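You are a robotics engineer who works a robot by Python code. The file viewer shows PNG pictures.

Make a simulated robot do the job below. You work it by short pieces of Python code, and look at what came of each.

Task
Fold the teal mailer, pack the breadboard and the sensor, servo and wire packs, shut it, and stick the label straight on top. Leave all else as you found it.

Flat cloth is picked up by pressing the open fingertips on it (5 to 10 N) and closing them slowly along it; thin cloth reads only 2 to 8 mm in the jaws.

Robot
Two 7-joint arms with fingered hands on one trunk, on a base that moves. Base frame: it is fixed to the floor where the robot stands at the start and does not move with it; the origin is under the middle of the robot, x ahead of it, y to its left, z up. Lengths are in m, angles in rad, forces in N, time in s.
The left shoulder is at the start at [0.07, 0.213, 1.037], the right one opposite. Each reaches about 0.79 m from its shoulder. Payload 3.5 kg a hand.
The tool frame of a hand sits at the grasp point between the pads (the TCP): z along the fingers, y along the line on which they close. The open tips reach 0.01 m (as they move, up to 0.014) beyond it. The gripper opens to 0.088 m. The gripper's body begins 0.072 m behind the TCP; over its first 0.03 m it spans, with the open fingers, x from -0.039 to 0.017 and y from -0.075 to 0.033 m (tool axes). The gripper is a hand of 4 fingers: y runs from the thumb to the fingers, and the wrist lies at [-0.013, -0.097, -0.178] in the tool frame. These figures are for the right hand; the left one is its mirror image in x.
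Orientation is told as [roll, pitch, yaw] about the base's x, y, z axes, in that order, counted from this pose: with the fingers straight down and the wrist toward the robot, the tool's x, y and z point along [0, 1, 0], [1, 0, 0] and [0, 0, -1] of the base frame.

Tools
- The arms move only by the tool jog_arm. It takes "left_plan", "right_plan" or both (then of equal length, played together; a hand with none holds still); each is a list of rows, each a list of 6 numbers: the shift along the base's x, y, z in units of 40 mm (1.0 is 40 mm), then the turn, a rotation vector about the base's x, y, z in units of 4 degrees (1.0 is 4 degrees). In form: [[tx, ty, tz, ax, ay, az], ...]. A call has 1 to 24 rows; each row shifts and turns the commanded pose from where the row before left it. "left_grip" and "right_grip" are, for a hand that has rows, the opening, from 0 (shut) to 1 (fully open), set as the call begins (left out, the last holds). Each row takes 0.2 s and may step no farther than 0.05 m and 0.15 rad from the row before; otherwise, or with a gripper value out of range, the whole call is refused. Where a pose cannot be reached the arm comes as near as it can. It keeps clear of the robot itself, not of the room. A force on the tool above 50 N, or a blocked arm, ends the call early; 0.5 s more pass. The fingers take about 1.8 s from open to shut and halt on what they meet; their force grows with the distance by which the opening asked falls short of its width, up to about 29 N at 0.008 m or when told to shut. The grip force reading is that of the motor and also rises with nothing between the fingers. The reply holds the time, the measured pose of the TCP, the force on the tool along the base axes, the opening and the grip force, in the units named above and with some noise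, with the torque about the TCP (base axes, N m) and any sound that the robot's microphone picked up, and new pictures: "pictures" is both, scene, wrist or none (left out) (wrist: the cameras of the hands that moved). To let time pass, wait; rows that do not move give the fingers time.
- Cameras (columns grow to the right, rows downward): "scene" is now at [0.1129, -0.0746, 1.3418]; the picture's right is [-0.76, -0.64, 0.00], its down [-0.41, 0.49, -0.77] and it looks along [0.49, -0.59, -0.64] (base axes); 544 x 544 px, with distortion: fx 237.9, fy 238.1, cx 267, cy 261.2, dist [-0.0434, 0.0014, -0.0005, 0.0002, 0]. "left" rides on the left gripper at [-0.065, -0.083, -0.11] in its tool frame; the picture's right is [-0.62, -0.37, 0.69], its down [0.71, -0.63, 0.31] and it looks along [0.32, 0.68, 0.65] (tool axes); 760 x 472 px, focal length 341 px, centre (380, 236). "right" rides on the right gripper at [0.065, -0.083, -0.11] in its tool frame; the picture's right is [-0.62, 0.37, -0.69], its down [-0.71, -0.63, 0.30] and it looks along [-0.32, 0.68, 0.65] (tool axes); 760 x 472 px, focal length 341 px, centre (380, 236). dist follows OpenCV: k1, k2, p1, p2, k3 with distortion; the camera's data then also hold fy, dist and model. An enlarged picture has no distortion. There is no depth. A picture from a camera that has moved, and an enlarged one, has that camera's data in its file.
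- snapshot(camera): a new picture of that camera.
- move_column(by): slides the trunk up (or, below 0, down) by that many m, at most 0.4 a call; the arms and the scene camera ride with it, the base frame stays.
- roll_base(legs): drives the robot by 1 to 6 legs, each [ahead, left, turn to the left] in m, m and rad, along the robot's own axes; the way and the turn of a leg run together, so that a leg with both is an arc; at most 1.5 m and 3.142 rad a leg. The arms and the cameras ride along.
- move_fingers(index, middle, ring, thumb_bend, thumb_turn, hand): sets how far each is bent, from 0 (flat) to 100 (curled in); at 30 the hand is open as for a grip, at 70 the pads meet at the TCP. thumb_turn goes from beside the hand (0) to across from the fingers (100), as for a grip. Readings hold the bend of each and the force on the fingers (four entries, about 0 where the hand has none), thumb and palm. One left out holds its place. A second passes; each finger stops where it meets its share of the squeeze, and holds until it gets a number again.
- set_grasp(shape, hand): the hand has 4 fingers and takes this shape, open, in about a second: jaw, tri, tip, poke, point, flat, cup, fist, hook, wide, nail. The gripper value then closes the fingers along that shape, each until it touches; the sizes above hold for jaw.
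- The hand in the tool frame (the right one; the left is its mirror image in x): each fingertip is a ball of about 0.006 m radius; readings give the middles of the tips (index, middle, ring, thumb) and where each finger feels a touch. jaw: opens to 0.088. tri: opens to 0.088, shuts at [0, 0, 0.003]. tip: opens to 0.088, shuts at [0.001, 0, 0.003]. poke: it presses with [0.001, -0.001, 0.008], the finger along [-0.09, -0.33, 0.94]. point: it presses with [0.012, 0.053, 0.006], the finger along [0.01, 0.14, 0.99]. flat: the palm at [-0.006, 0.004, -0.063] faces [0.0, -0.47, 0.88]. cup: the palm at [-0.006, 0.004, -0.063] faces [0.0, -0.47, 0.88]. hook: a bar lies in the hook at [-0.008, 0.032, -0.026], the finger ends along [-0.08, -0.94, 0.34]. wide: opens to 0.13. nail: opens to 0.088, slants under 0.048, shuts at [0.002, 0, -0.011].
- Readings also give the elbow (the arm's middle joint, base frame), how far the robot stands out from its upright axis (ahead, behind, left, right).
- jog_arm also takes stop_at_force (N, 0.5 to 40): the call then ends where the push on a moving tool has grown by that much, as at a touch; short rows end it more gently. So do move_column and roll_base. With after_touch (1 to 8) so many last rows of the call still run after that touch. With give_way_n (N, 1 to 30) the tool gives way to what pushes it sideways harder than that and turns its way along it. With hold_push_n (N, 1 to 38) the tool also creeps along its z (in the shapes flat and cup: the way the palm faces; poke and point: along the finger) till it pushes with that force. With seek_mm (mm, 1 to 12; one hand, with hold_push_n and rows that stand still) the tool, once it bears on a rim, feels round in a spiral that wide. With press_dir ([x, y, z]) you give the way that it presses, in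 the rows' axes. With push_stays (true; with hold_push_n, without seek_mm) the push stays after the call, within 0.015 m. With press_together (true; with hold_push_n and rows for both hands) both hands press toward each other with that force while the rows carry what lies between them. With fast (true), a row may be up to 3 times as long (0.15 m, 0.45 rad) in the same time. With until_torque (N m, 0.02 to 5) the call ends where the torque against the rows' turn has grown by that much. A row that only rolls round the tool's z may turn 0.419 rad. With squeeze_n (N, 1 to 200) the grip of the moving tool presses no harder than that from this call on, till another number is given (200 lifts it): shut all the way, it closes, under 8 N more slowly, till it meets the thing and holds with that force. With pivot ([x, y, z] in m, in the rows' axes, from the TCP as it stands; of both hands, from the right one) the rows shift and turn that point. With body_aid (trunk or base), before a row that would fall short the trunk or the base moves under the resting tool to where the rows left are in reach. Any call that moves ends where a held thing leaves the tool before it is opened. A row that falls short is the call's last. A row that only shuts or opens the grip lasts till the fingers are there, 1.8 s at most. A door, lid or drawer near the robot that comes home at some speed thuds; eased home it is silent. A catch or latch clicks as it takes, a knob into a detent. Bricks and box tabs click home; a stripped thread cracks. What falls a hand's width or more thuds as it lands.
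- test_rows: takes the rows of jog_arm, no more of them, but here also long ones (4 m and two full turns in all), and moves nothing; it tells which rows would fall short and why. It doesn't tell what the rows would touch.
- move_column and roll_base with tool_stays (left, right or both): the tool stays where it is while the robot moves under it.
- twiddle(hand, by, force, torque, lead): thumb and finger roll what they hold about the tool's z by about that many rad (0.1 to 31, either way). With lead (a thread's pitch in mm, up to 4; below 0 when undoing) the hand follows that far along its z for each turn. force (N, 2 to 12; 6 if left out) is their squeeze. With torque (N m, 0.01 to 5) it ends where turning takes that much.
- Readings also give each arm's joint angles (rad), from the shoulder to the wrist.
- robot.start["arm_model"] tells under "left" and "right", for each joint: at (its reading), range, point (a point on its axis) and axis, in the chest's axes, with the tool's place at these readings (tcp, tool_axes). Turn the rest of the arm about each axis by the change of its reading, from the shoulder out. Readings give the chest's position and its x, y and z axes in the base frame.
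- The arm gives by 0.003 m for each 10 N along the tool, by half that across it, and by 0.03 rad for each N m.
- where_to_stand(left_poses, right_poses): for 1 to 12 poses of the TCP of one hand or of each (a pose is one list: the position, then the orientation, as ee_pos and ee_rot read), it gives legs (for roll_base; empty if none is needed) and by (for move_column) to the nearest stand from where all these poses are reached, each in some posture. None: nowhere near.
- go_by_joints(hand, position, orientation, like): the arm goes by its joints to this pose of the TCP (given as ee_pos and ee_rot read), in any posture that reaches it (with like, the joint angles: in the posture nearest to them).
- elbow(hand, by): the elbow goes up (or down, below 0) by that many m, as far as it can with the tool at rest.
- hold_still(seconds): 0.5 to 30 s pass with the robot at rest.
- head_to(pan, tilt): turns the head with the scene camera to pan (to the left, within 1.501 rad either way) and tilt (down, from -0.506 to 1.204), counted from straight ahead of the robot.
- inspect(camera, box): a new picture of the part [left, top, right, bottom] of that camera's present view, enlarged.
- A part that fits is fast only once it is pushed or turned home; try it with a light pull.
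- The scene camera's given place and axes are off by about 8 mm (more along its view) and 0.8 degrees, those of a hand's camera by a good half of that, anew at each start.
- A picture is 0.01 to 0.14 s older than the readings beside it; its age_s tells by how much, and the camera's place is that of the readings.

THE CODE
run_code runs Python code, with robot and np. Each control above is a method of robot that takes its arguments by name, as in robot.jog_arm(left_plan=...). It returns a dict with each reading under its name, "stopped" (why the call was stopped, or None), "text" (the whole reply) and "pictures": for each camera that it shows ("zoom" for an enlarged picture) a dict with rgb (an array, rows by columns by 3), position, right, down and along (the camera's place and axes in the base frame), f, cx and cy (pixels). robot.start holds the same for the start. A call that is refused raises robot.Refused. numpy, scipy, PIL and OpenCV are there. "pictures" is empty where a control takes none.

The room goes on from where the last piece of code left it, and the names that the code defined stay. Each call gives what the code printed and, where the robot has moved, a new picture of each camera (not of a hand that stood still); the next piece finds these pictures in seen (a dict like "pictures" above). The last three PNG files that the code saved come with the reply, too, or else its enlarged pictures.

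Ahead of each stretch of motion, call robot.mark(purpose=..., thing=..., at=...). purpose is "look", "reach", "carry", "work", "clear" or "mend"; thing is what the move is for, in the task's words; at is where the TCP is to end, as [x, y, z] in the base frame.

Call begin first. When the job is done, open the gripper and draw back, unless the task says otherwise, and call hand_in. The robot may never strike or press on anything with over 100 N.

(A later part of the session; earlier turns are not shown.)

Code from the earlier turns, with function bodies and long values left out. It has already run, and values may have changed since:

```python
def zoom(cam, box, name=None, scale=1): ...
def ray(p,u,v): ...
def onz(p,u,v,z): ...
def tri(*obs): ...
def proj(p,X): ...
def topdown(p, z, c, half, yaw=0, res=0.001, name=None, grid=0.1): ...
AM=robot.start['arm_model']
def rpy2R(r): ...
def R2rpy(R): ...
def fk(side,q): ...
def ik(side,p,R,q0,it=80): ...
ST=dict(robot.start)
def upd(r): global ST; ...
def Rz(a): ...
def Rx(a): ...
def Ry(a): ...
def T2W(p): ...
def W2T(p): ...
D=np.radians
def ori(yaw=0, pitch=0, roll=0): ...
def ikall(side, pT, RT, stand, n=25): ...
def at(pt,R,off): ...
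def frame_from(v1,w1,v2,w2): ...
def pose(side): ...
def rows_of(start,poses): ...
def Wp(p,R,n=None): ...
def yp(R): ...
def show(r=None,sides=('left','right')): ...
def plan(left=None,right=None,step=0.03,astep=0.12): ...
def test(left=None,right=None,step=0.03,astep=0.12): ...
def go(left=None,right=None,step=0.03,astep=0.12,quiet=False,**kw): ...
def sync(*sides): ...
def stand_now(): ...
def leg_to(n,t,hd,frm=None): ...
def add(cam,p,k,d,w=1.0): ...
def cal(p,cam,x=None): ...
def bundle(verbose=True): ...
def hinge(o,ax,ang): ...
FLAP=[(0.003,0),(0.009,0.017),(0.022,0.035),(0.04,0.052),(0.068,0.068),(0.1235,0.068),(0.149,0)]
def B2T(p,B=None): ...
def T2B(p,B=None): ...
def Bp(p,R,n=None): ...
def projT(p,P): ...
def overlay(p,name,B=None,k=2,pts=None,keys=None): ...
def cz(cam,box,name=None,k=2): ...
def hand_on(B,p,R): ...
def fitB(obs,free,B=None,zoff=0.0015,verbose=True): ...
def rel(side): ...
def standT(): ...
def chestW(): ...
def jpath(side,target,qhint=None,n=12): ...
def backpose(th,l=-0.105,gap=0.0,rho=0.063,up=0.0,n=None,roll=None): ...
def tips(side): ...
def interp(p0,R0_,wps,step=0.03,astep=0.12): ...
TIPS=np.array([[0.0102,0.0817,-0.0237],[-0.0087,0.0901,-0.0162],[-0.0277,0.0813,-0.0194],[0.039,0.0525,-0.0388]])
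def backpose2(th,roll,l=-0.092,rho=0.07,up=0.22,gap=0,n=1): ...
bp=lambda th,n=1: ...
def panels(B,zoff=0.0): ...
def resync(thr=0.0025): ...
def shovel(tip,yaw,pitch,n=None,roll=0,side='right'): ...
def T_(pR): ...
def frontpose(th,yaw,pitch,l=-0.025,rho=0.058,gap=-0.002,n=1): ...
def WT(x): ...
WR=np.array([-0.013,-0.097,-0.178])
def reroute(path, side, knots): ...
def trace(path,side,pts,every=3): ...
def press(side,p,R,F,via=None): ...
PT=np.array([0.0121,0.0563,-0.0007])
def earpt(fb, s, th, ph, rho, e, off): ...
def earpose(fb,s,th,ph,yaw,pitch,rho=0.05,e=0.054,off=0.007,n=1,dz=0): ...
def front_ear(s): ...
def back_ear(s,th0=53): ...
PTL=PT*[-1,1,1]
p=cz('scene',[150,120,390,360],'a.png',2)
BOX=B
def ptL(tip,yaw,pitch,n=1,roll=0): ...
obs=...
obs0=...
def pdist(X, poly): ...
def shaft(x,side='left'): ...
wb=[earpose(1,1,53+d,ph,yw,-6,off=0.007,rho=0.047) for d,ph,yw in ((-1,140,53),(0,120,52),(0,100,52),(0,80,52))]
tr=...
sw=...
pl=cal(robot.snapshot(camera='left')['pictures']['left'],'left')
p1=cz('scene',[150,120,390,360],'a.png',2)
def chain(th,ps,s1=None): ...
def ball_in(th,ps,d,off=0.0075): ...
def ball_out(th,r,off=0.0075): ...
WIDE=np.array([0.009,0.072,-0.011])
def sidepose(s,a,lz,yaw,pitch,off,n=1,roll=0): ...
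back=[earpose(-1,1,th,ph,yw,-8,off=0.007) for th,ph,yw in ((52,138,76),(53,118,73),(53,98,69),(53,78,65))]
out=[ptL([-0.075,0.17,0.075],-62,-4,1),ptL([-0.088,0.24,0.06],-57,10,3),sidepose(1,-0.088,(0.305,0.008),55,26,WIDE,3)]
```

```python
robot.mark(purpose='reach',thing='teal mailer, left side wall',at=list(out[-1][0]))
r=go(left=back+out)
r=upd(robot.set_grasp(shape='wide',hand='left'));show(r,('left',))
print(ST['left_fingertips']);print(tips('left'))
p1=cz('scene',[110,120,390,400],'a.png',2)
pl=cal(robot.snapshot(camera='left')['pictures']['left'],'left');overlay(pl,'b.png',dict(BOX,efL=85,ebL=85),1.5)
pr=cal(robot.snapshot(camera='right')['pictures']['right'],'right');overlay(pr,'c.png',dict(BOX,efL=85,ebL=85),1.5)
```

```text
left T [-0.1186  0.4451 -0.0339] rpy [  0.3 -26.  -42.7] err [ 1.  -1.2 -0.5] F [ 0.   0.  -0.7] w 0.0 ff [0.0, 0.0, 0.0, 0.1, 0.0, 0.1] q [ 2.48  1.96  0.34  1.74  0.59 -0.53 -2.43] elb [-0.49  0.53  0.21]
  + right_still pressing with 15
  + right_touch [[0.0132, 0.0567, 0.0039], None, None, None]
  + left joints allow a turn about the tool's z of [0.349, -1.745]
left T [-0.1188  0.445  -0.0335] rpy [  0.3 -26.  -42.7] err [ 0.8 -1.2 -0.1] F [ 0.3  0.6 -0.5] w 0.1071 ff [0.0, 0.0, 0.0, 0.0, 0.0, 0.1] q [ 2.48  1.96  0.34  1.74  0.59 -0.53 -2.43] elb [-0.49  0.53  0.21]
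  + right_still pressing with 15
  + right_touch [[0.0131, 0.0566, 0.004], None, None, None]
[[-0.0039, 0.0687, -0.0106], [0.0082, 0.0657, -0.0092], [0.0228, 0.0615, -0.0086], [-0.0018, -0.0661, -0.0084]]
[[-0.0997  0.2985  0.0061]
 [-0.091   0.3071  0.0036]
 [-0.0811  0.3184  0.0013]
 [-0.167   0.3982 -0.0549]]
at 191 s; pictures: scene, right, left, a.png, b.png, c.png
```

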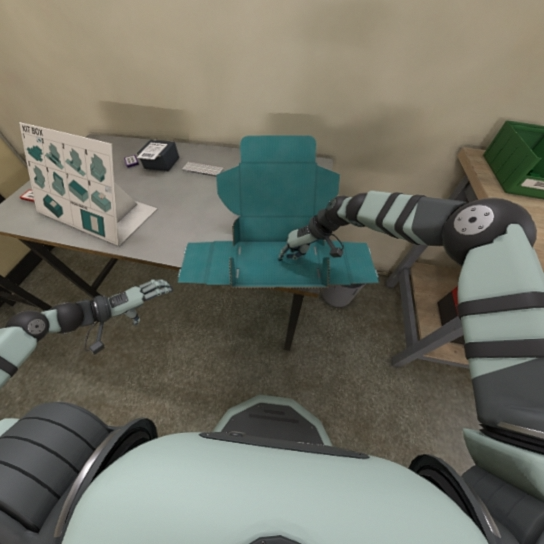

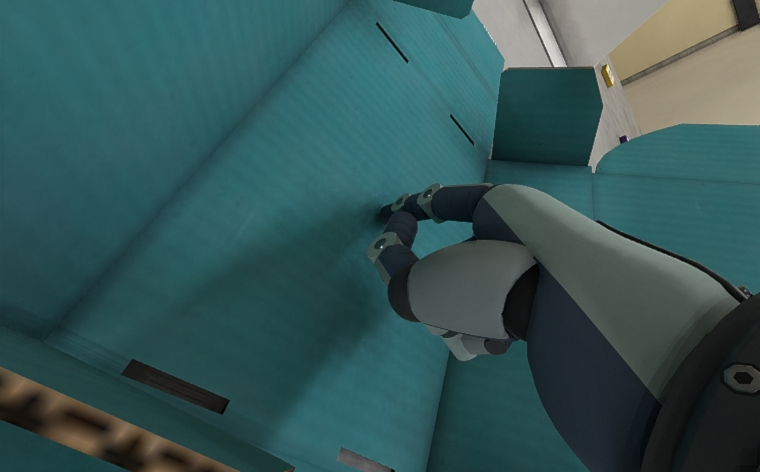

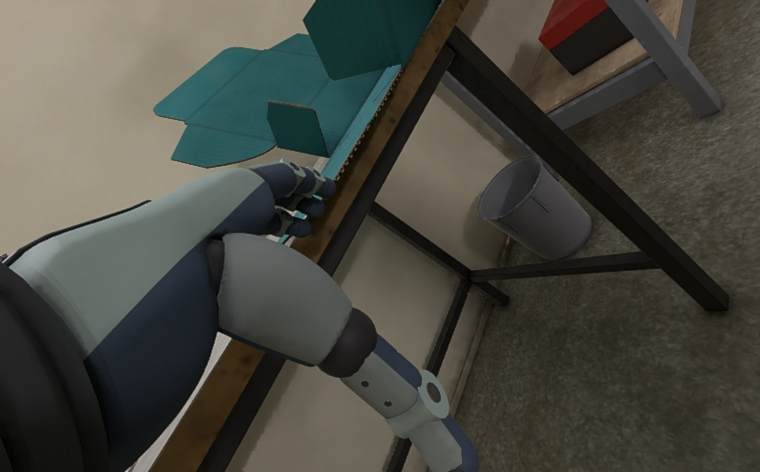

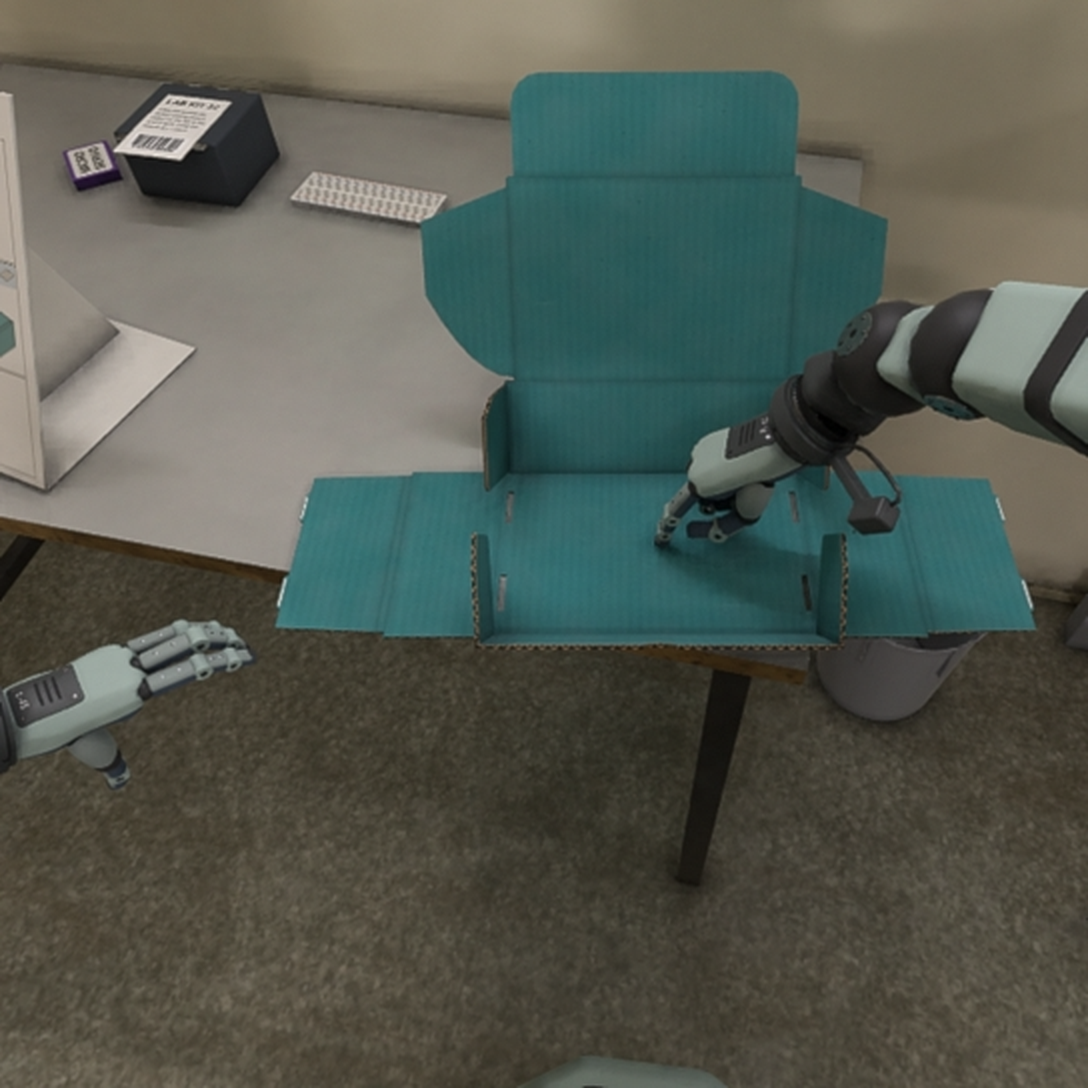

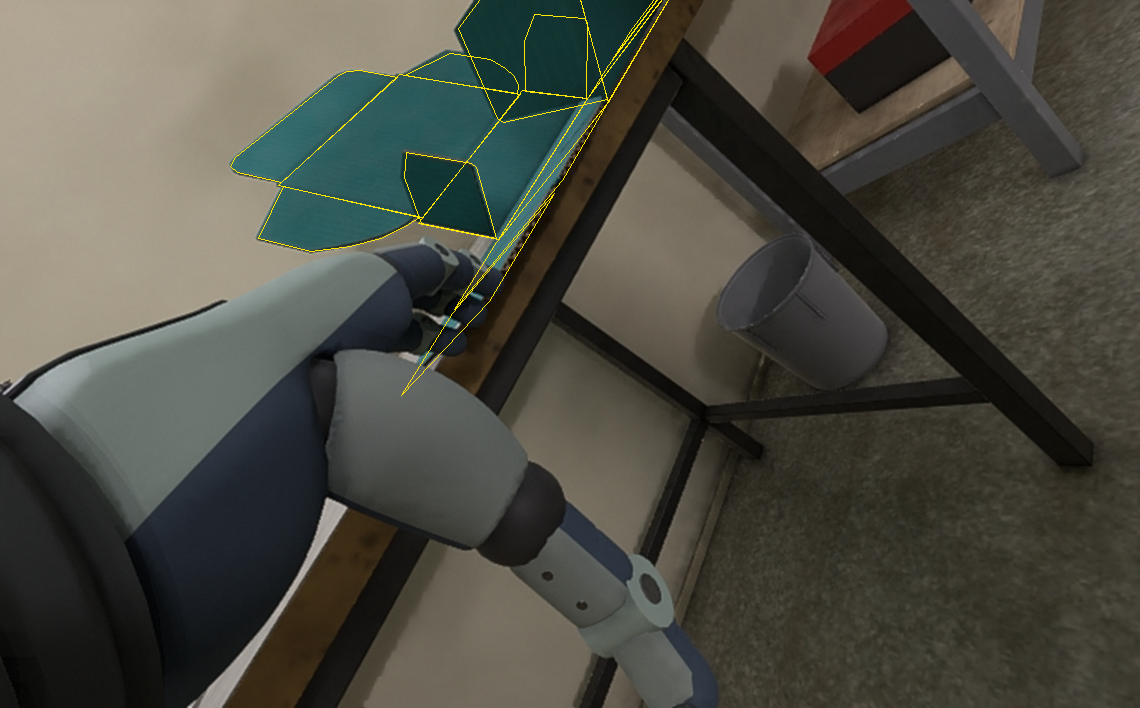

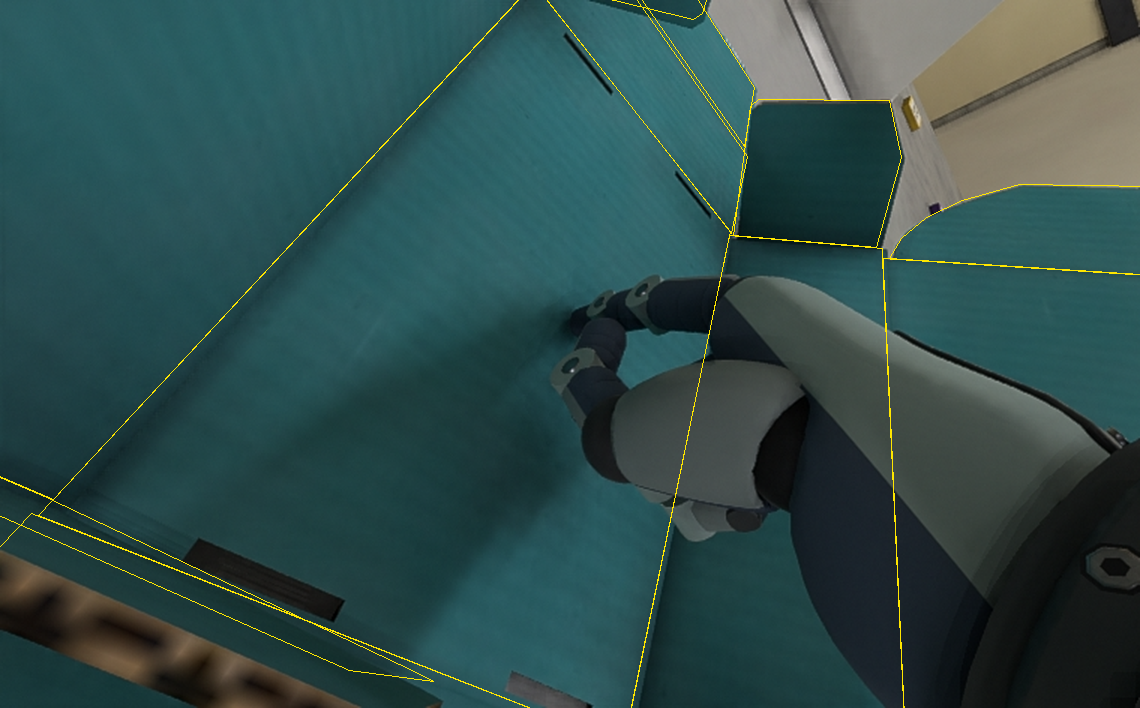

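```python
zs=cz('scene',[100,250,200,350],'a.png',2)
zl=cz('left',[200,110,400,270],'b.png',1.5)
print(zs['rgb'].shape,zl['rgb'].shape)
```

```text
(544, 544, 3) (472, 760, 3)
at 191 s; pictures: a.png, b.png
```

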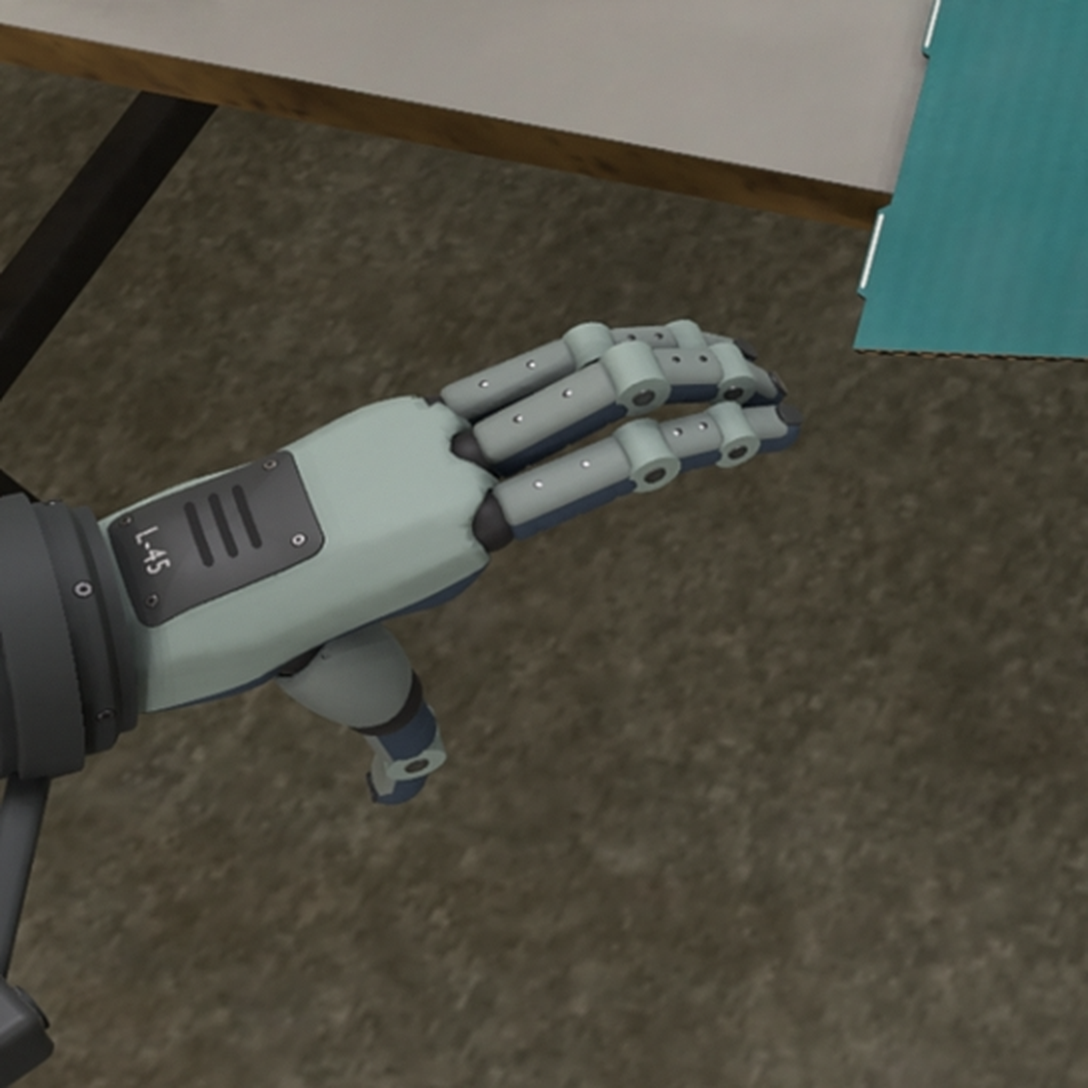

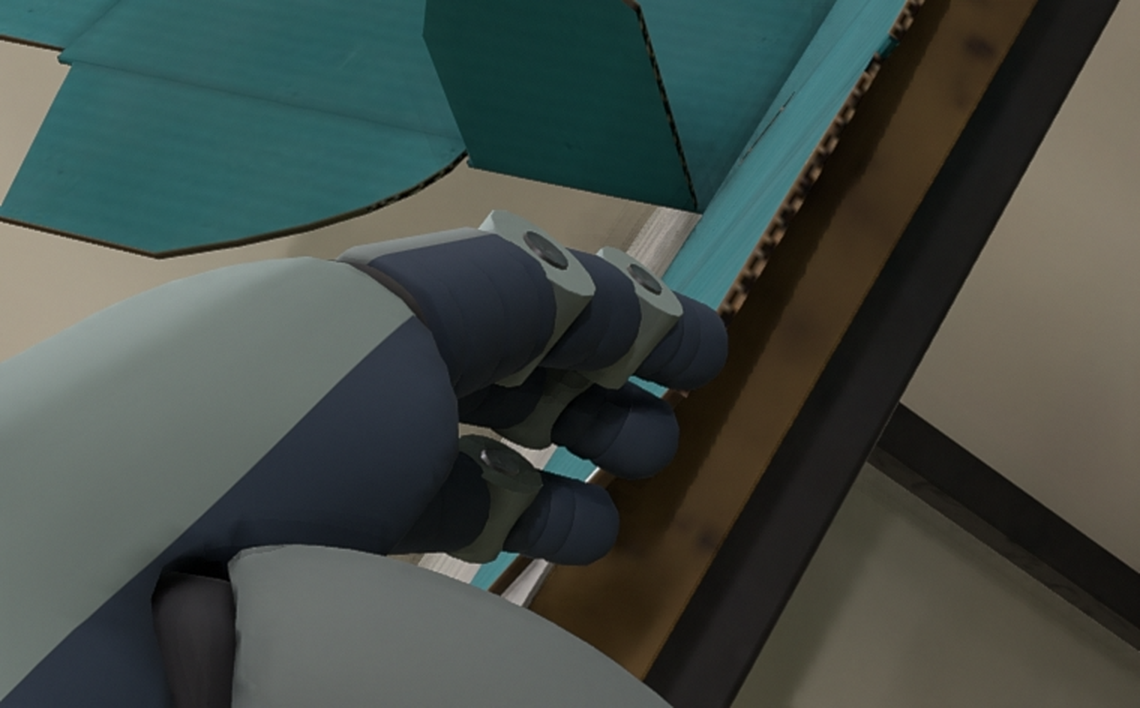

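```python
pL,RL=pose('left')
def tool(X,side='left'):
    p_,R_=pose(side);return R_.T@(X-p_)
for nm,a,b in (('PIP',(655,474),(546,249)),('DIP',(738,453),(644,280)),('tip',(783,430),(684,345))):
    X,e=tri((zs,a[0]/2,a[1]/2),(zl,b[0]/1.5,b[1]/1.5));print(nm,np.round(tool(X),4),np.round(e,4))
# plane intersections at known tool x
def onx(pic,u,v,x,side='left'):
    o,d=ray(pic,u,v);p_,R_=pose(side);o=R_.T@(o-p_);d=R_.T@d;return o+d*(x-o[0])/d[0]
for nm,a,x in (('iMCP',(492,524),-0.01),('iPIP',(655,474),-0.0155),('iDIP',(738,453),-0.013),('itip',(783,430),-0.004),('mPIP',(643,396),0.0),('mDIP',(733,393),0.001),('tIP',(417,766),-0.009),('ttip',(395,785),-0.002)):
    print(nm,np.round(onx(zs,a[0]/2,a[1]/2,x),4))
print([k for k in ST if 'left' in k]); print(ST.get('left_finger bends'),ST.get('left_fingers'))
```

```text
PIP [-0.0154  0.0534 -0.0427] [0.0007 0.0007]
DIP [-0.0135  0.0651 -0.0251] [0.001 0.001]
tip [-0.0065  0.0711 -0.0117] [0.0015 0.0015]
iMCP [-0.01    0.0221 -0.0631]
iPIP [-0.0155  0.053  -0.0418]
iDIP [-0.013   0.0641 -0.0229]
itip [-0.004   0.0685 -0.0063]
mPIP [-0.      0.0635 -0.0485]
mDIP [ 0.001   0.0716 -0.0249]
tIP [-0.009  -0.0626 -0.0143]
ttip [-0.002  -0.0777 -0.0063]
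['left_ee_pos', 'left_ee_rot', 'left_contact_force', 'left_moment', 'left_width', 'left_finger_force', 'left_shape', 'left_bend', 'left_finger forces', 'left_fingertips', 'left_joint angles', 'left_elbow', 'trunk travel left (down, up)', "left joints allow a turn about the tool's z of", 'left_touch', 'stopped in row 8 (left hand)', 'left_mean force', 'left_still pressing with']
None None
at 191 s; pictures: none, as the robot has not moved
```

```python
WS=np.array([[-0.004,0.070,-0.0106,0.006],[0.008,0.068,-0.0092,0.006],[0.023,0.063,-0.0086,0.006],[-0.005,0.0645,-0.024,0.008],[0.008,0.0716,-0.025,0.0085],[-0.0065,0.053,-0.042,0.009],[0.009,0.0635,-0.0485,0.0095]])
WM=WS[1,:3]
def rollpose(s,th,ps,d,a,yaw,pitch,n=1,gap=0.0,S=None):
    S=(WS if S is None else S)*[s,1,1,1];R=ori(-s*yaw,pitch)
    H0,H1,H2,uo,ui=chain(th,ps);nr=np.array([ui[1],-ui[0]])
    Q=(S[:,:3]-S[1,:3])@R.T;Q2=np.stack([s*Q[:,1],Q[:,2]],1)
    al=d+Q2@ui;need=np.where(al<0.08,S[:,3]+0.0015-Q2@nr,-1)
    c=H2+d*ui+(need.max()+gap)*nr
    return Bp(at([a,s*c[0],c[1]],R,S[1,:3]),R,n)
w1=[sidepose(1,-0.082,(0.302,-0.024),55,31,WM,1),sidepose(1,-0.068,(0.28,-0.036),55,35,WM,1),sidepose(1,-0.056,(0.262,-0.03),55,37,WM,1)]
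w2=[rollpose(1,*x) for x in ((4,0,0.052,-0.056,55,38),(13,0,0.048,-0.055,56,38),(22,2,0.046,-0.046,60,36),(30,8,0.045,-0.032,66,34),(38,15,0.044,-0.017,74,32),(45,23,0.044,-0.005,82,30),(52,33,0.044,0.002,88,28),(57,43,0.045,0.004,90,27),(61,55,0.046,0.004,90,26),(63,66,0.047,0.004,90,25),(64,78,0.048,0.004,90,24))]
for x in w1+w2:
    print(np.round(T2B(W2T(x[0]+x[1]@WM)),3),'ringT',np.round(W2T(x[0]+x[1]@WS[2,:3]),3),'thumbT',np.round(W2T(x[0]+x[1]@np.array([-0.002,-0.073,-0.009])),3),'cam',np.round(W2T(x[0]+x[1]@np.array([-0.065,-0.083,-0.11])),3))
test(left=w1+w2)
```

```text
[-0.082  0.302 -0.024] ringT [-0.056  0.424 -0.027] thumbT [-0.158  0.485 -0.097] cam [-0.246  0.48  -0.015]
[-0.068  0.28  -0.036] ringT [-0.037  0.406 -0.039] thumbT [-0.136  0.463 -0.117] cam [-0.227  0.462 -0.04 ]
[-0.056  0.262 -0.03 ] ringT [-0.022  0.391 -0.033] thumbT [-0.118  0.446 -0.115] cam [-0.212  0.446 -0.04 ]
[-0.056  0.263 -0.026] ringT [-0.022  0.392 -0.03 ] thumbT [-0.118  0.446 -0.113] cam [-0.212  0.447 -0.04 ]
[-0.055  0.261 -0.001] ringT [-0.02   0.389 -0.004] thumbT [-0.115  0.446 -0.088] cam [-0.209  0.448 -0.014]
[-0.046  0.256  0.027] ringT [-0.009  0.386  0.023] thumbT [-0.102  0.451 -0.056] cam [-0.194  0.458  0.019]
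[-0.032  0.244  0.058] ringT [0.008 0.377 0.054] thumbT [-0.079  0.453 -0.021] cam [-0.168  0.468  0.057]
[-0.017  0.229  0.081] ringT [0.028 0.363 0.078] thumbT [-0.049  0.453  0.006] cam [-0.134  0.478  0.086]
[-0.005  0.21   0.099] ringT [0.045 0.346 0.096] thumbT [-0.02   0.448  0.028] cam [-0.099  0.482  0.111]
[0.002 0.187 0.113] ringT [0.057 0.324 0.11 ] thumbT [0.003 0.435 0.046] cam [-0.072  0.474  0.131]
[0.004 0.168 0.12 ] ringT [0.063 0.305 0.117] thumbT [0.013 0.419 0.055] cam [-0.06   0.459  0.141]
[0.004 0.149 0.122] ringT [0.067 0.286 0.119] thumbT [0.017 0.401 0.06 ] cam [-0.056  0.439  0.146]
[0.004 0.135 0.119] ringT [0.07  0.273 0.117] thumbT [0.02  0.388 0.06 ] cam [-0.053  0.425  0.147]
[0.004 0.124 0.114] ringT [0.073 0.262 0.112] thumbT [0.022 0.378 0.057] cam [-0.05   0.414  0.145]
TEST {'left': 14} every row is in reach
left fingertips at the last pose, as now bent (base frame): [[0.303, -0.741, 0.895], [0.317, -0.744, 0.894], [0.331, -0.744, 0.896], [0.322, -0.614, 0.838]]
at 191 s; pictures: scene
```

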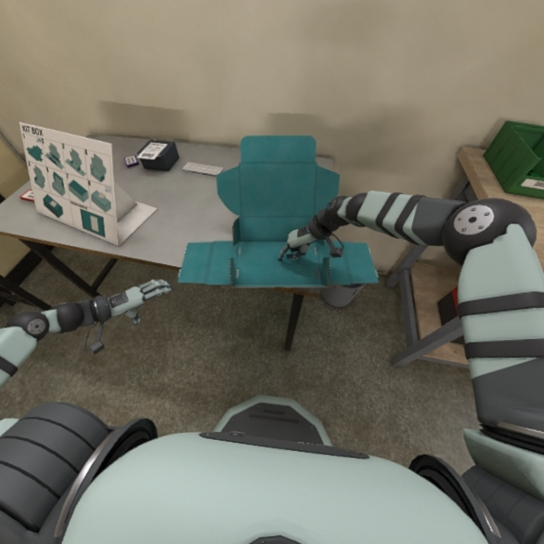

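```python
w1[2]=sidepose(1,-0.057,(0.264,-0.034),55,37,WM,1)
robot.mark(purpose='work',thing='teal mailer, left side wall',at=list(w2[6][0]))
w=[(x[0],x[1]) for x in w1+w2[1:7]]
r=go(left=w,step=0.02,astep=0.1)
print(ST['left_fingertips'],ST['left_bend'])
p1=cz('scene',[150,120,390,360],'a.png',2)
pr=cal(robot.snapshot(camera='right')['pictures']['right'],'right');overlay(pr,'c.png',dict(BOX,efL=85,ebL=85,oL=52,iL=33),1.5)
overlay(p1,'a.png',dict(BOX,efL=85,ebL=85,oL=52,iL=33),2)
```

```text
left T [0.0232 0.3659 0.072 ] rpy [  0.3 -28.1 -75.8] err [ 1.2 -2.7 -0.6] F [-0.   1.6  0.4] w 0.1297 ff [1.0, 0.1, 0.1, 0.1, 0.0, 0.0] q [ 1.8   0.94  0.58  1.24 -0.51 -1.09 -1.61] elb [-0.26  0.51  0.33]
  + left_touch [[-0.0084, 0.0765, -0.0081], None, None, None]
  + right_still pressing with 15
  + right_touch [[0.0131, 0.056, 0.0042], None, None, None]
  + left joints allow a turn about the tool's z of [2.094, -5.934]
[[-0.0048, 0.0703, -0.0119], [0.0085, 0.0713, -0.0111], [0.0223, 0.0715, -0.0136], [0.0002, -0.0716, -0.0128]] [13.0, 15.0, 12.0, 0.0, 100.0]
at 197 s; pictures: scene, right, left, c.png, a.png
```

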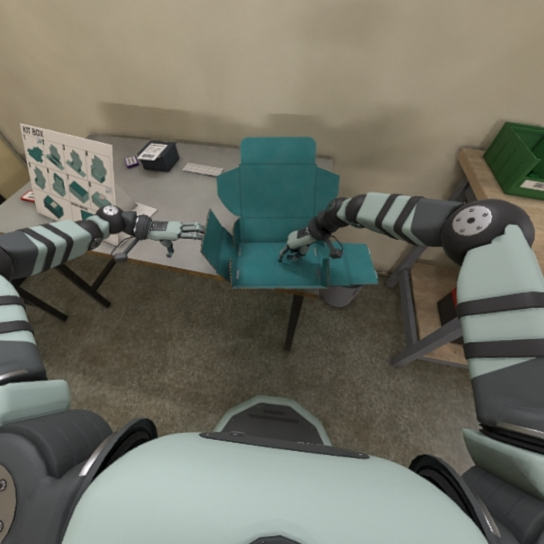

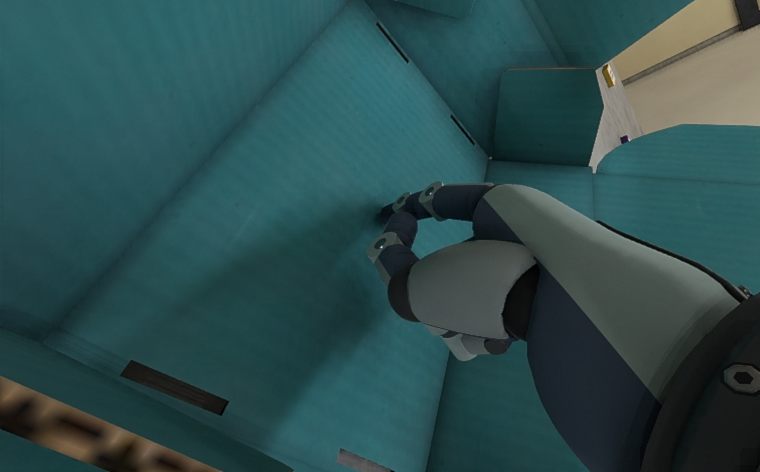

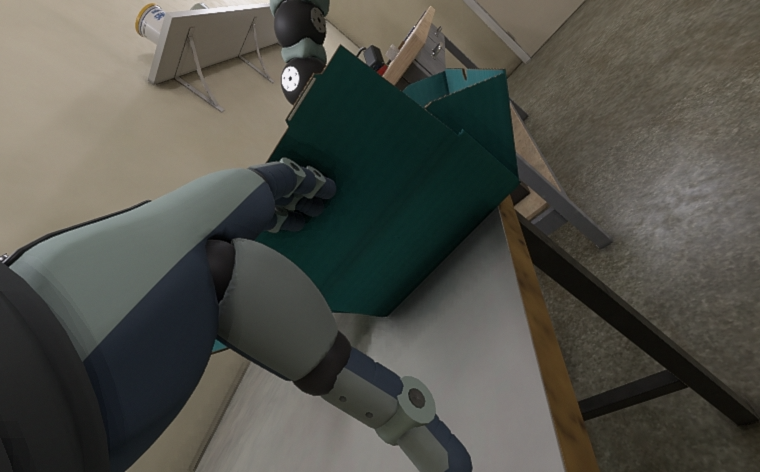

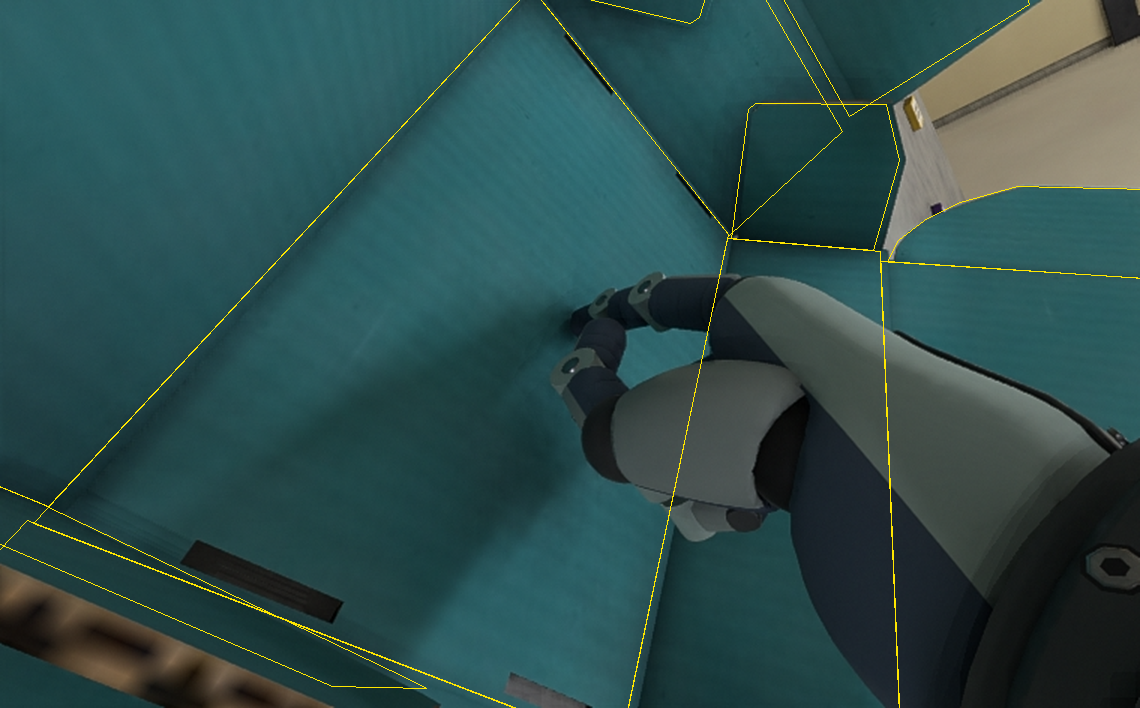

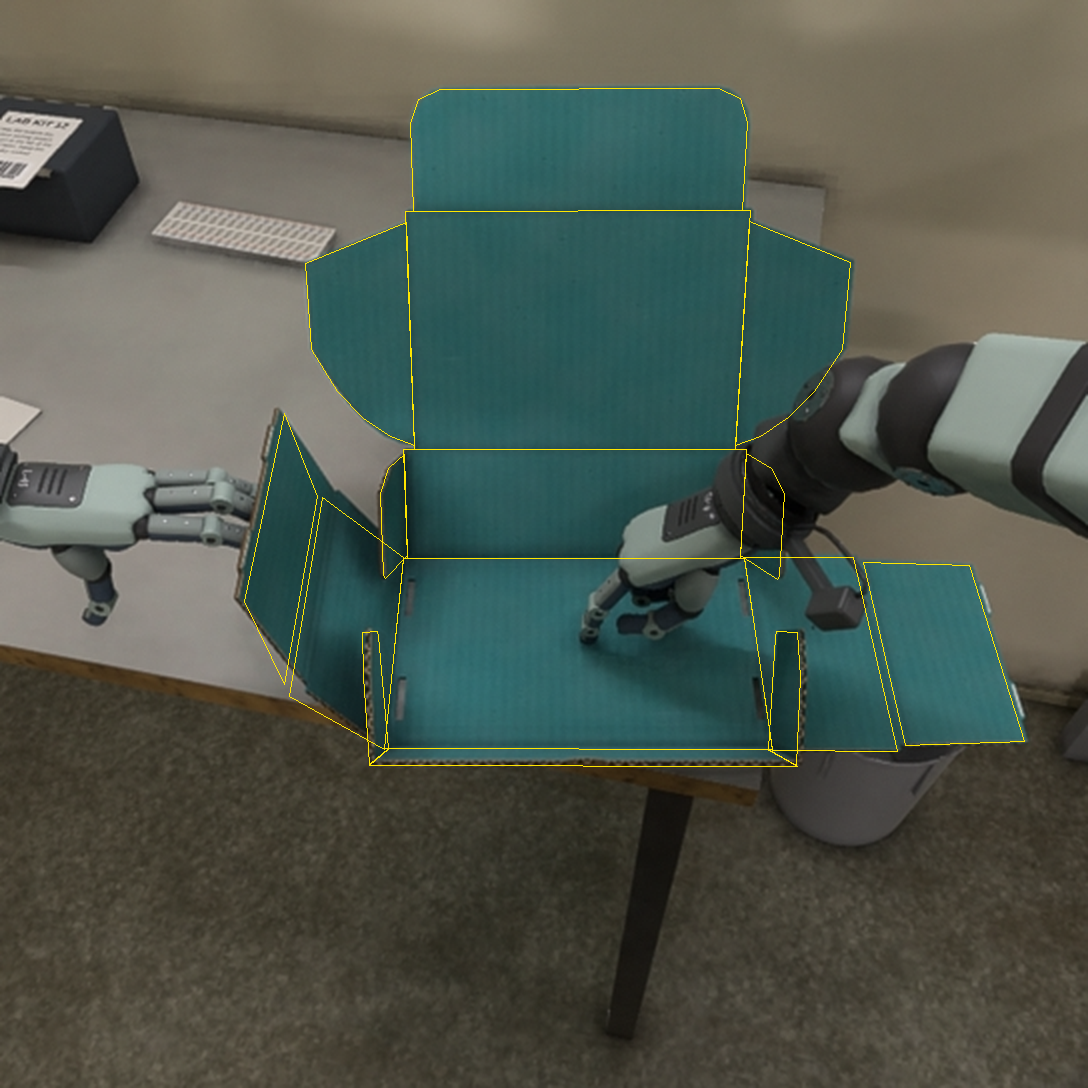

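```python
pl=cal(seen['left'],'left')
B=fitB([(pl,1,'iL',3,(342,45)),(pl,1,'oL',3,(463,129)),(pl,1,'oL',1,(387,316)),(p1,2,'iL',2,(279,409)),(p1,2,'iL',3,(238,598)),(p1,2,'oL',2,(340,492)),(p1,2,'iR',3,(1026,742)),(p1,2,'iR',2,(973,565))],['oL','iL','n','t','yaw'],dict(BOX,oL=58,iL=20,efL=85,ebL=85),zoff=0)
overlay(pl,'b.png',B,1.5)
print(tips('left'))
```

```text
fit {'oL': 61.513, 'iL': 11.2533, 'n': 0.0825, 't': 0.1309, 'yaw': 12.1182} res [ 0.8 -0.6  0.9  0.2 -0.5  0.  -0.1 -1.  -0.4 -1.5  0.3 -1.8  0.6 -0.3  0.   0.2]
[[-0.0104  0.1835  0.1156]
 [ 0.0029  0.1827  0.1154]
 [ 0.0167  0.1842  0.1178]
 [-0.0095  0.3092  0.0496]]
at 197 s; pictures: b.png
```

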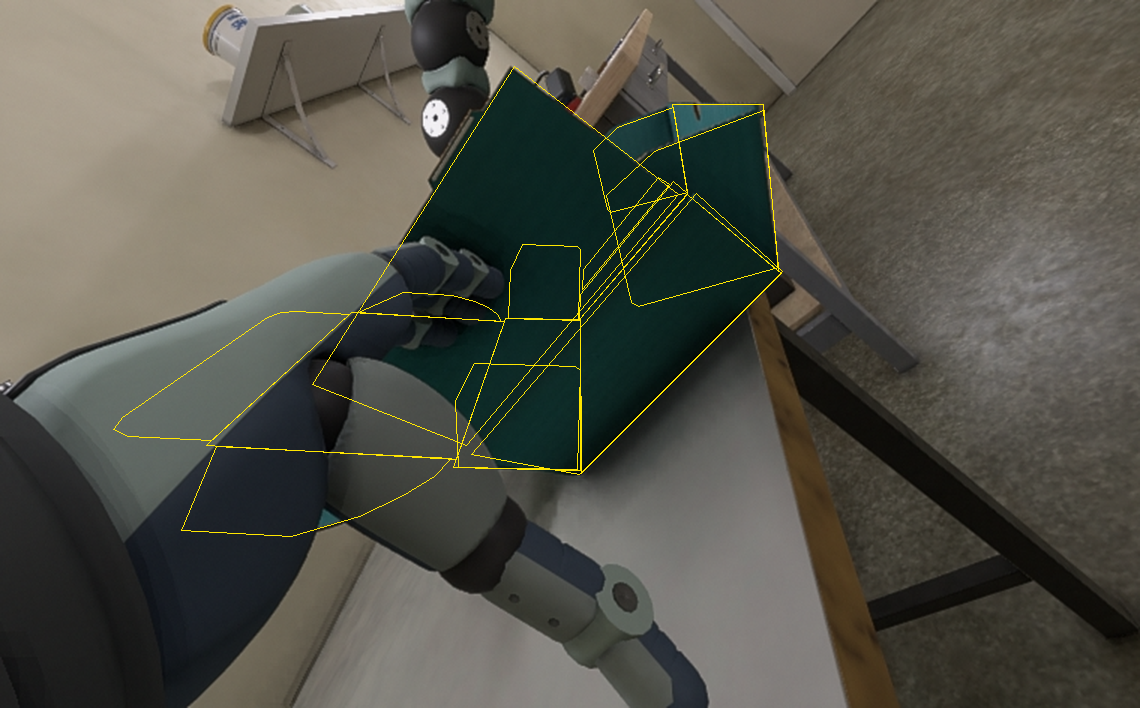

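```python
BOX.update(n=0.082,t=0.132,yaw=12.2,efL=85,ebL=85)
WS=np.array([[-0.0048,0.0705,-0.0119,0.006],[0.0085,0.0713,-0.0111,0.006],[0.0223,0.0715,-0.0136,0.006],[-0.0055,0.0635,-0.025,0.008],[0.0085,0.068,-0.027,0.0085],[-0.0065,0.051,-0.043,0.009],[0.009,0.059,-0.051,0.0095]]);WM=WS[1,:3]
w3=[rollpose(1,*x) for x in ((65,18,0.047,0.003,89,27),(69,26,0.047,0.004,90,27),(72,35,0.047,0.004,90,26),(74,45,0.047,0.004,90,25),(75,55,0.047,0.004,90,24),(74,65,0.047,0.004,90,24))]
w4=[rollpose(1,*x) for x in ((68,59,0.047,0.004,90,24),(61,53,0.047,0.004,90,24),(54,47,0.047,0.004,90,25),(47,41,0.047,0.004,90,26),(42,36,0.047,0.004,90,26))]
for x in w3+w4: print(np.round(T2B(W2T(x[0]+x[1]@WM)),3))
robot.mark(purpose='work',thing='teal mailer, left side wall',at=list(w3[-1][0]))
r=go(left=[x[:2] for x in w3],step=0.02)
pl=cal(robot.snapshot(camera='left')['pictures']['left'],'left');overlay(pl,'b.png',dict(BOX,oL=74,iL=65),1.5,keys=['oL','iL','efL','ebL'])
p1=cz('scene',[150,120,390,360]);overlay(p1,'a.png',dict(BOX,oL=74,iL=65),2)
```

```text
[0.003 0.172 0.125]
[0.004 0.156 0.129]
[0.004 0.141 0.13 ]
[0.004 0.128 0.128]
[0.004 0.118 0.125]
[0.004 0.113 0.12 ]
[0.004 0.13  0.123]
[0.004 0.15  0.123]
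[0.004 0.17  0.119]
[0.004 0.189 0.112]
[0.004 0.202 0.104]
left T [0.0414 0.2989 0.0803] rpy [  0.2 -24.2 -77.9] err [ 0.5 -1.8 -0.5] F [-0.1  0.8  0.2] w 0.1299 ff [0.1, 1.5, 0.1, 0.0, 0.1, 0.0] q [ 1.91  0.79  0.5   1.36 -0.44 -0.92 -1.59] elb [-0.23  0.48  0.36]
  + left_touch [None, [0.0061, 0.0748, -0.0056], None, None]
  + right_still pressing with 15
  + right_touch [[0.0115, 0.0568, 0.0037], None, None, None]
  + left joints allow a turn about the tool's z of [2.269, -5.76]
at 199 s; pictures: scene, left, b.png, a.png
```

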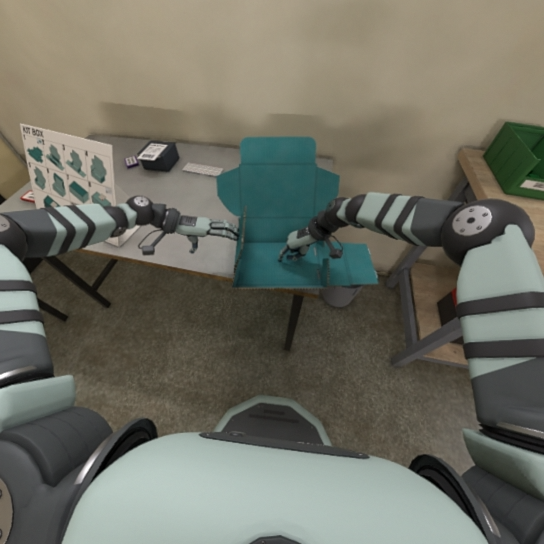

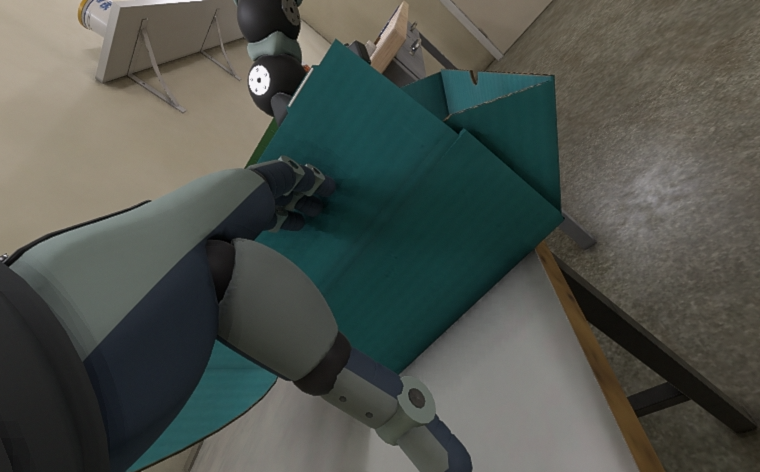

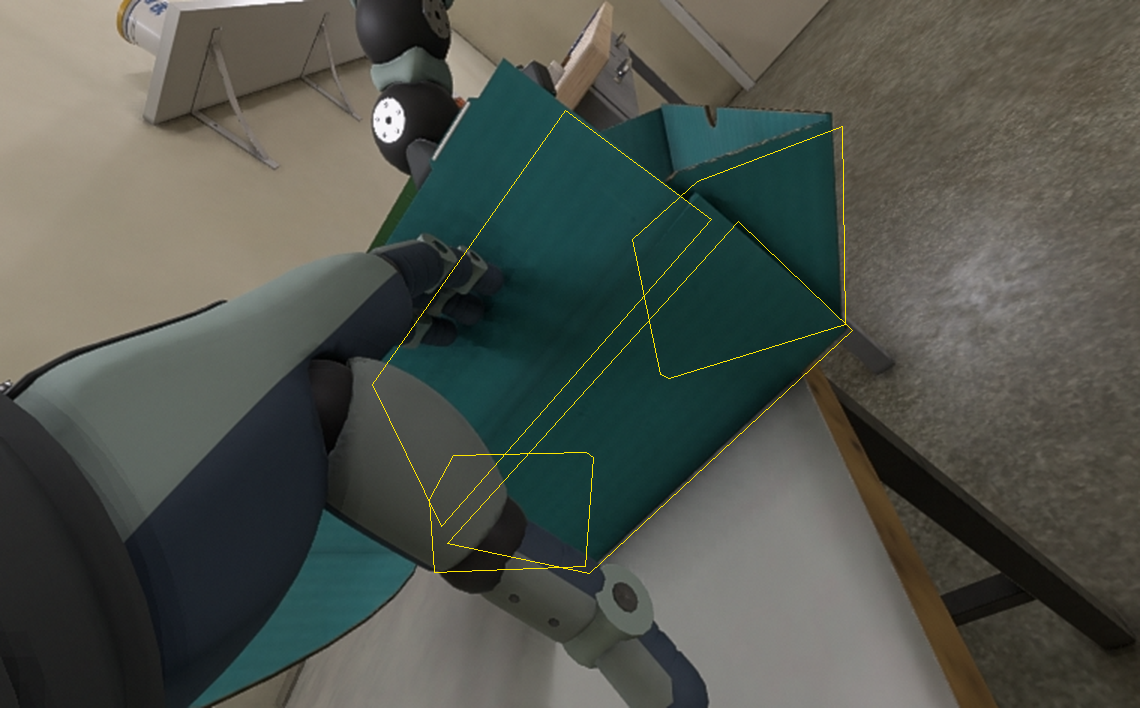

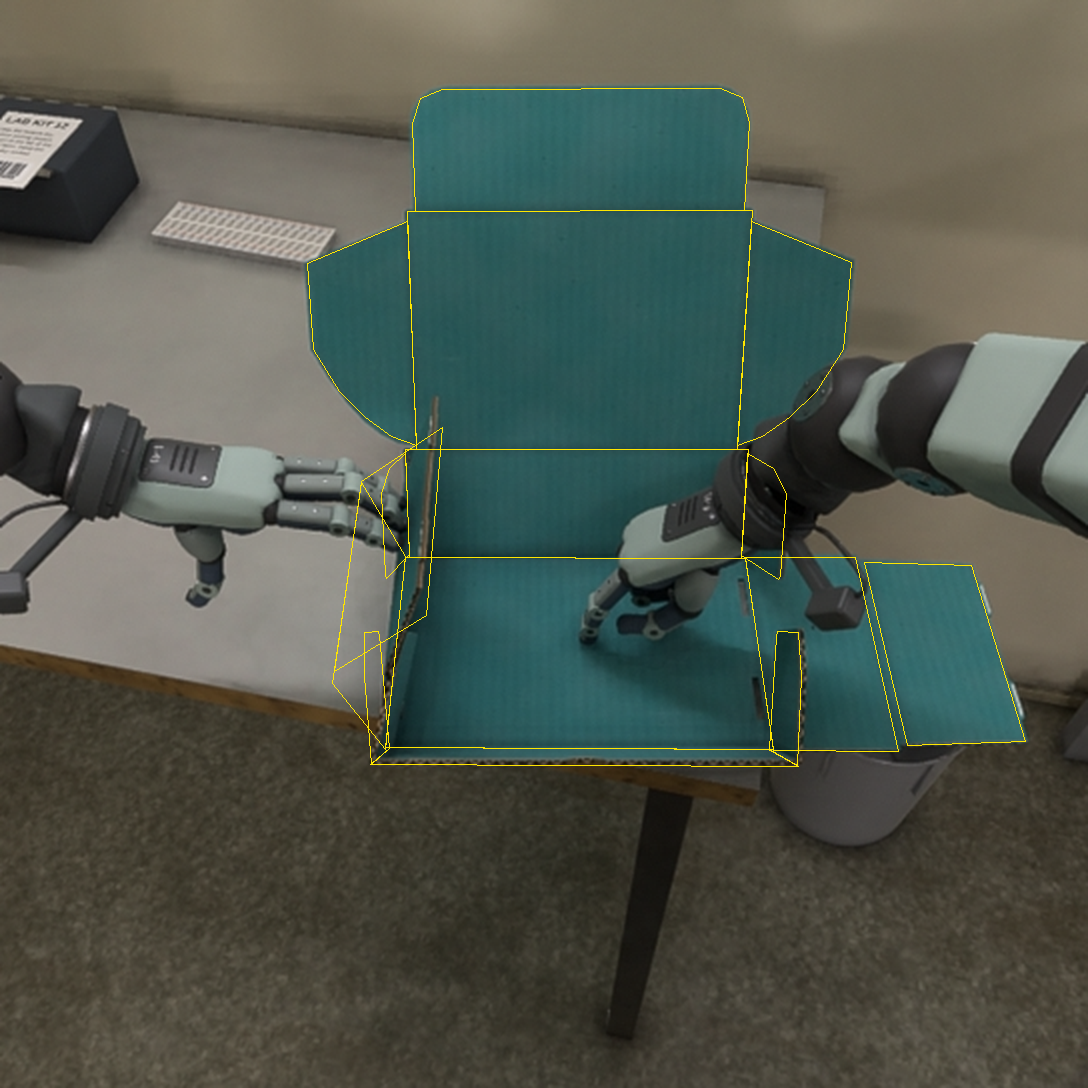

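```python
B=fitB([(pl,1,'iL',3,(335,39)),(pl,1,'oL',3,(463,129)),(pl,1,'oL',0,(565,218)),(p1,2,'iL',2,(435,398)),(p1,2,'iR',3,(1026,742)),(p1,2,'iR',2,(973,565))],['oL','iL','n','t','yaw'],dict(BOX,oL=95,iL=20),zoff=0)
overlay(pl,'b.png',dict(B,efL=98),1.5,keys=['oL','iL','efL','f'])
print(tips('left'))
pr=cal(robot.snapshot(camera='right')['pictures']['right'],'right');overlay(pr,'c.png',dict(B,efL=98,ebL=98),1.5)
r=upd(robot.hold_still(seconds=0.5));print(r['text'])
```

```text
fit {'oL': 102.784, 'iL': -3.3598, 'n': 0.0827, 't': 0.1295, 'yaw': 12.1882} res [ 2.6  0.9  0.9  1.1  0.3  0.3 -1.2 -1.9  1.7 -0.5  0.8 -0. ]
[[-0.0097  0.1119  0.1209]
 [ 0.004   0.1112  0.1197]
 [ 0.0178  0.112   0.1221]
 [-0.0041  0.2422  0.0627]]
time_s: 199.6
left_ee_pos: [0.3137, -0.6935, 0.8598]
left_ee_rot: [0.003, -0.422, -1.703]
left_contact_force: [-0.2, 0.9, 0.7]
left_mean force: [0.68, 1.03, 1.17]
left_moment: [-0.08, 0.0, 0.02]
left_width: 0.1299
left_finger_force: 0.1
left_shape: wide
left_bend: [13.0, 15.0, 12.0, 0.0, 100.0]
left_finger forces: [0.0, 1.3, 0.0, 0.0, 0.1, 0.0]
left_fingertips: [[-0.0052, 0.0712, -0.0125], [0.0085, 0.0713, -0.0111], [0.0223, 0.0715, -0.0136], [0.0002, -0.0716, -0.0128]]
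left_touch: [-, [0.0055, 0.0752, -0.0061], -, -]
left_joint angles: [1.906, 0.787, 0.504, 1.361, -0.443, -0.92, -1.592]
left_elbow: [0.1212, -0.4281, 1.1377]
right_ee_pos: [0.2941, -0.924, 0.7917]
right_ee_rot: [-0.002, 0.091, 1.254]
right_contact_force: [0.4, -0.4, 15.3]
right_mean force: [0.39, -0.31, 14.93]
right_still pressing with: 15
right_moment: [0.84, -0.07, -0.01]
right_width: 0.0806
right_finger_force: 0.1
right_shape: point
right_bend: [29.0, 100.0, 100.0, 99.0, 87.0]
right_finger forces: [15.0, 0.0, 0.0, 0.0, 0.0, 0.0]
right_fingertips: [[0.0112, 0.0528, -0.0003], [-0.0081, -0.0057, -0.0475], [-0.0217, -0.0077, -0.0528], [0.0152, 0.0258, -0.0229]]
right_touch: [[0.0123, 0.0567, 0.0042], -, -, -]
right_joint angles: [1.834, 0.133, 0.627, 1.171, 0.106, -0.648, -1.524]
right_elbow: [0.0412, -1.079, 1.143]
trunk travel left (down, up): [-0.651, 0.189]
robot x, y, heading: [-0.2492, -0.7662, -0.235]
stands out: [0.613, 0.265, 0.488, 0.307]
chest position: [-0.2472, -0.7635, 1.0908]
chest axes: [[0.9722, -0.2342, -0.0019], [0.2342, 0.9722, -0.0012], [0.0022, 0.0007, 1.0]]
head pan, tilt: [0.098, 0.951]
at 200 s; pictures: scene, b.png, c.png
```

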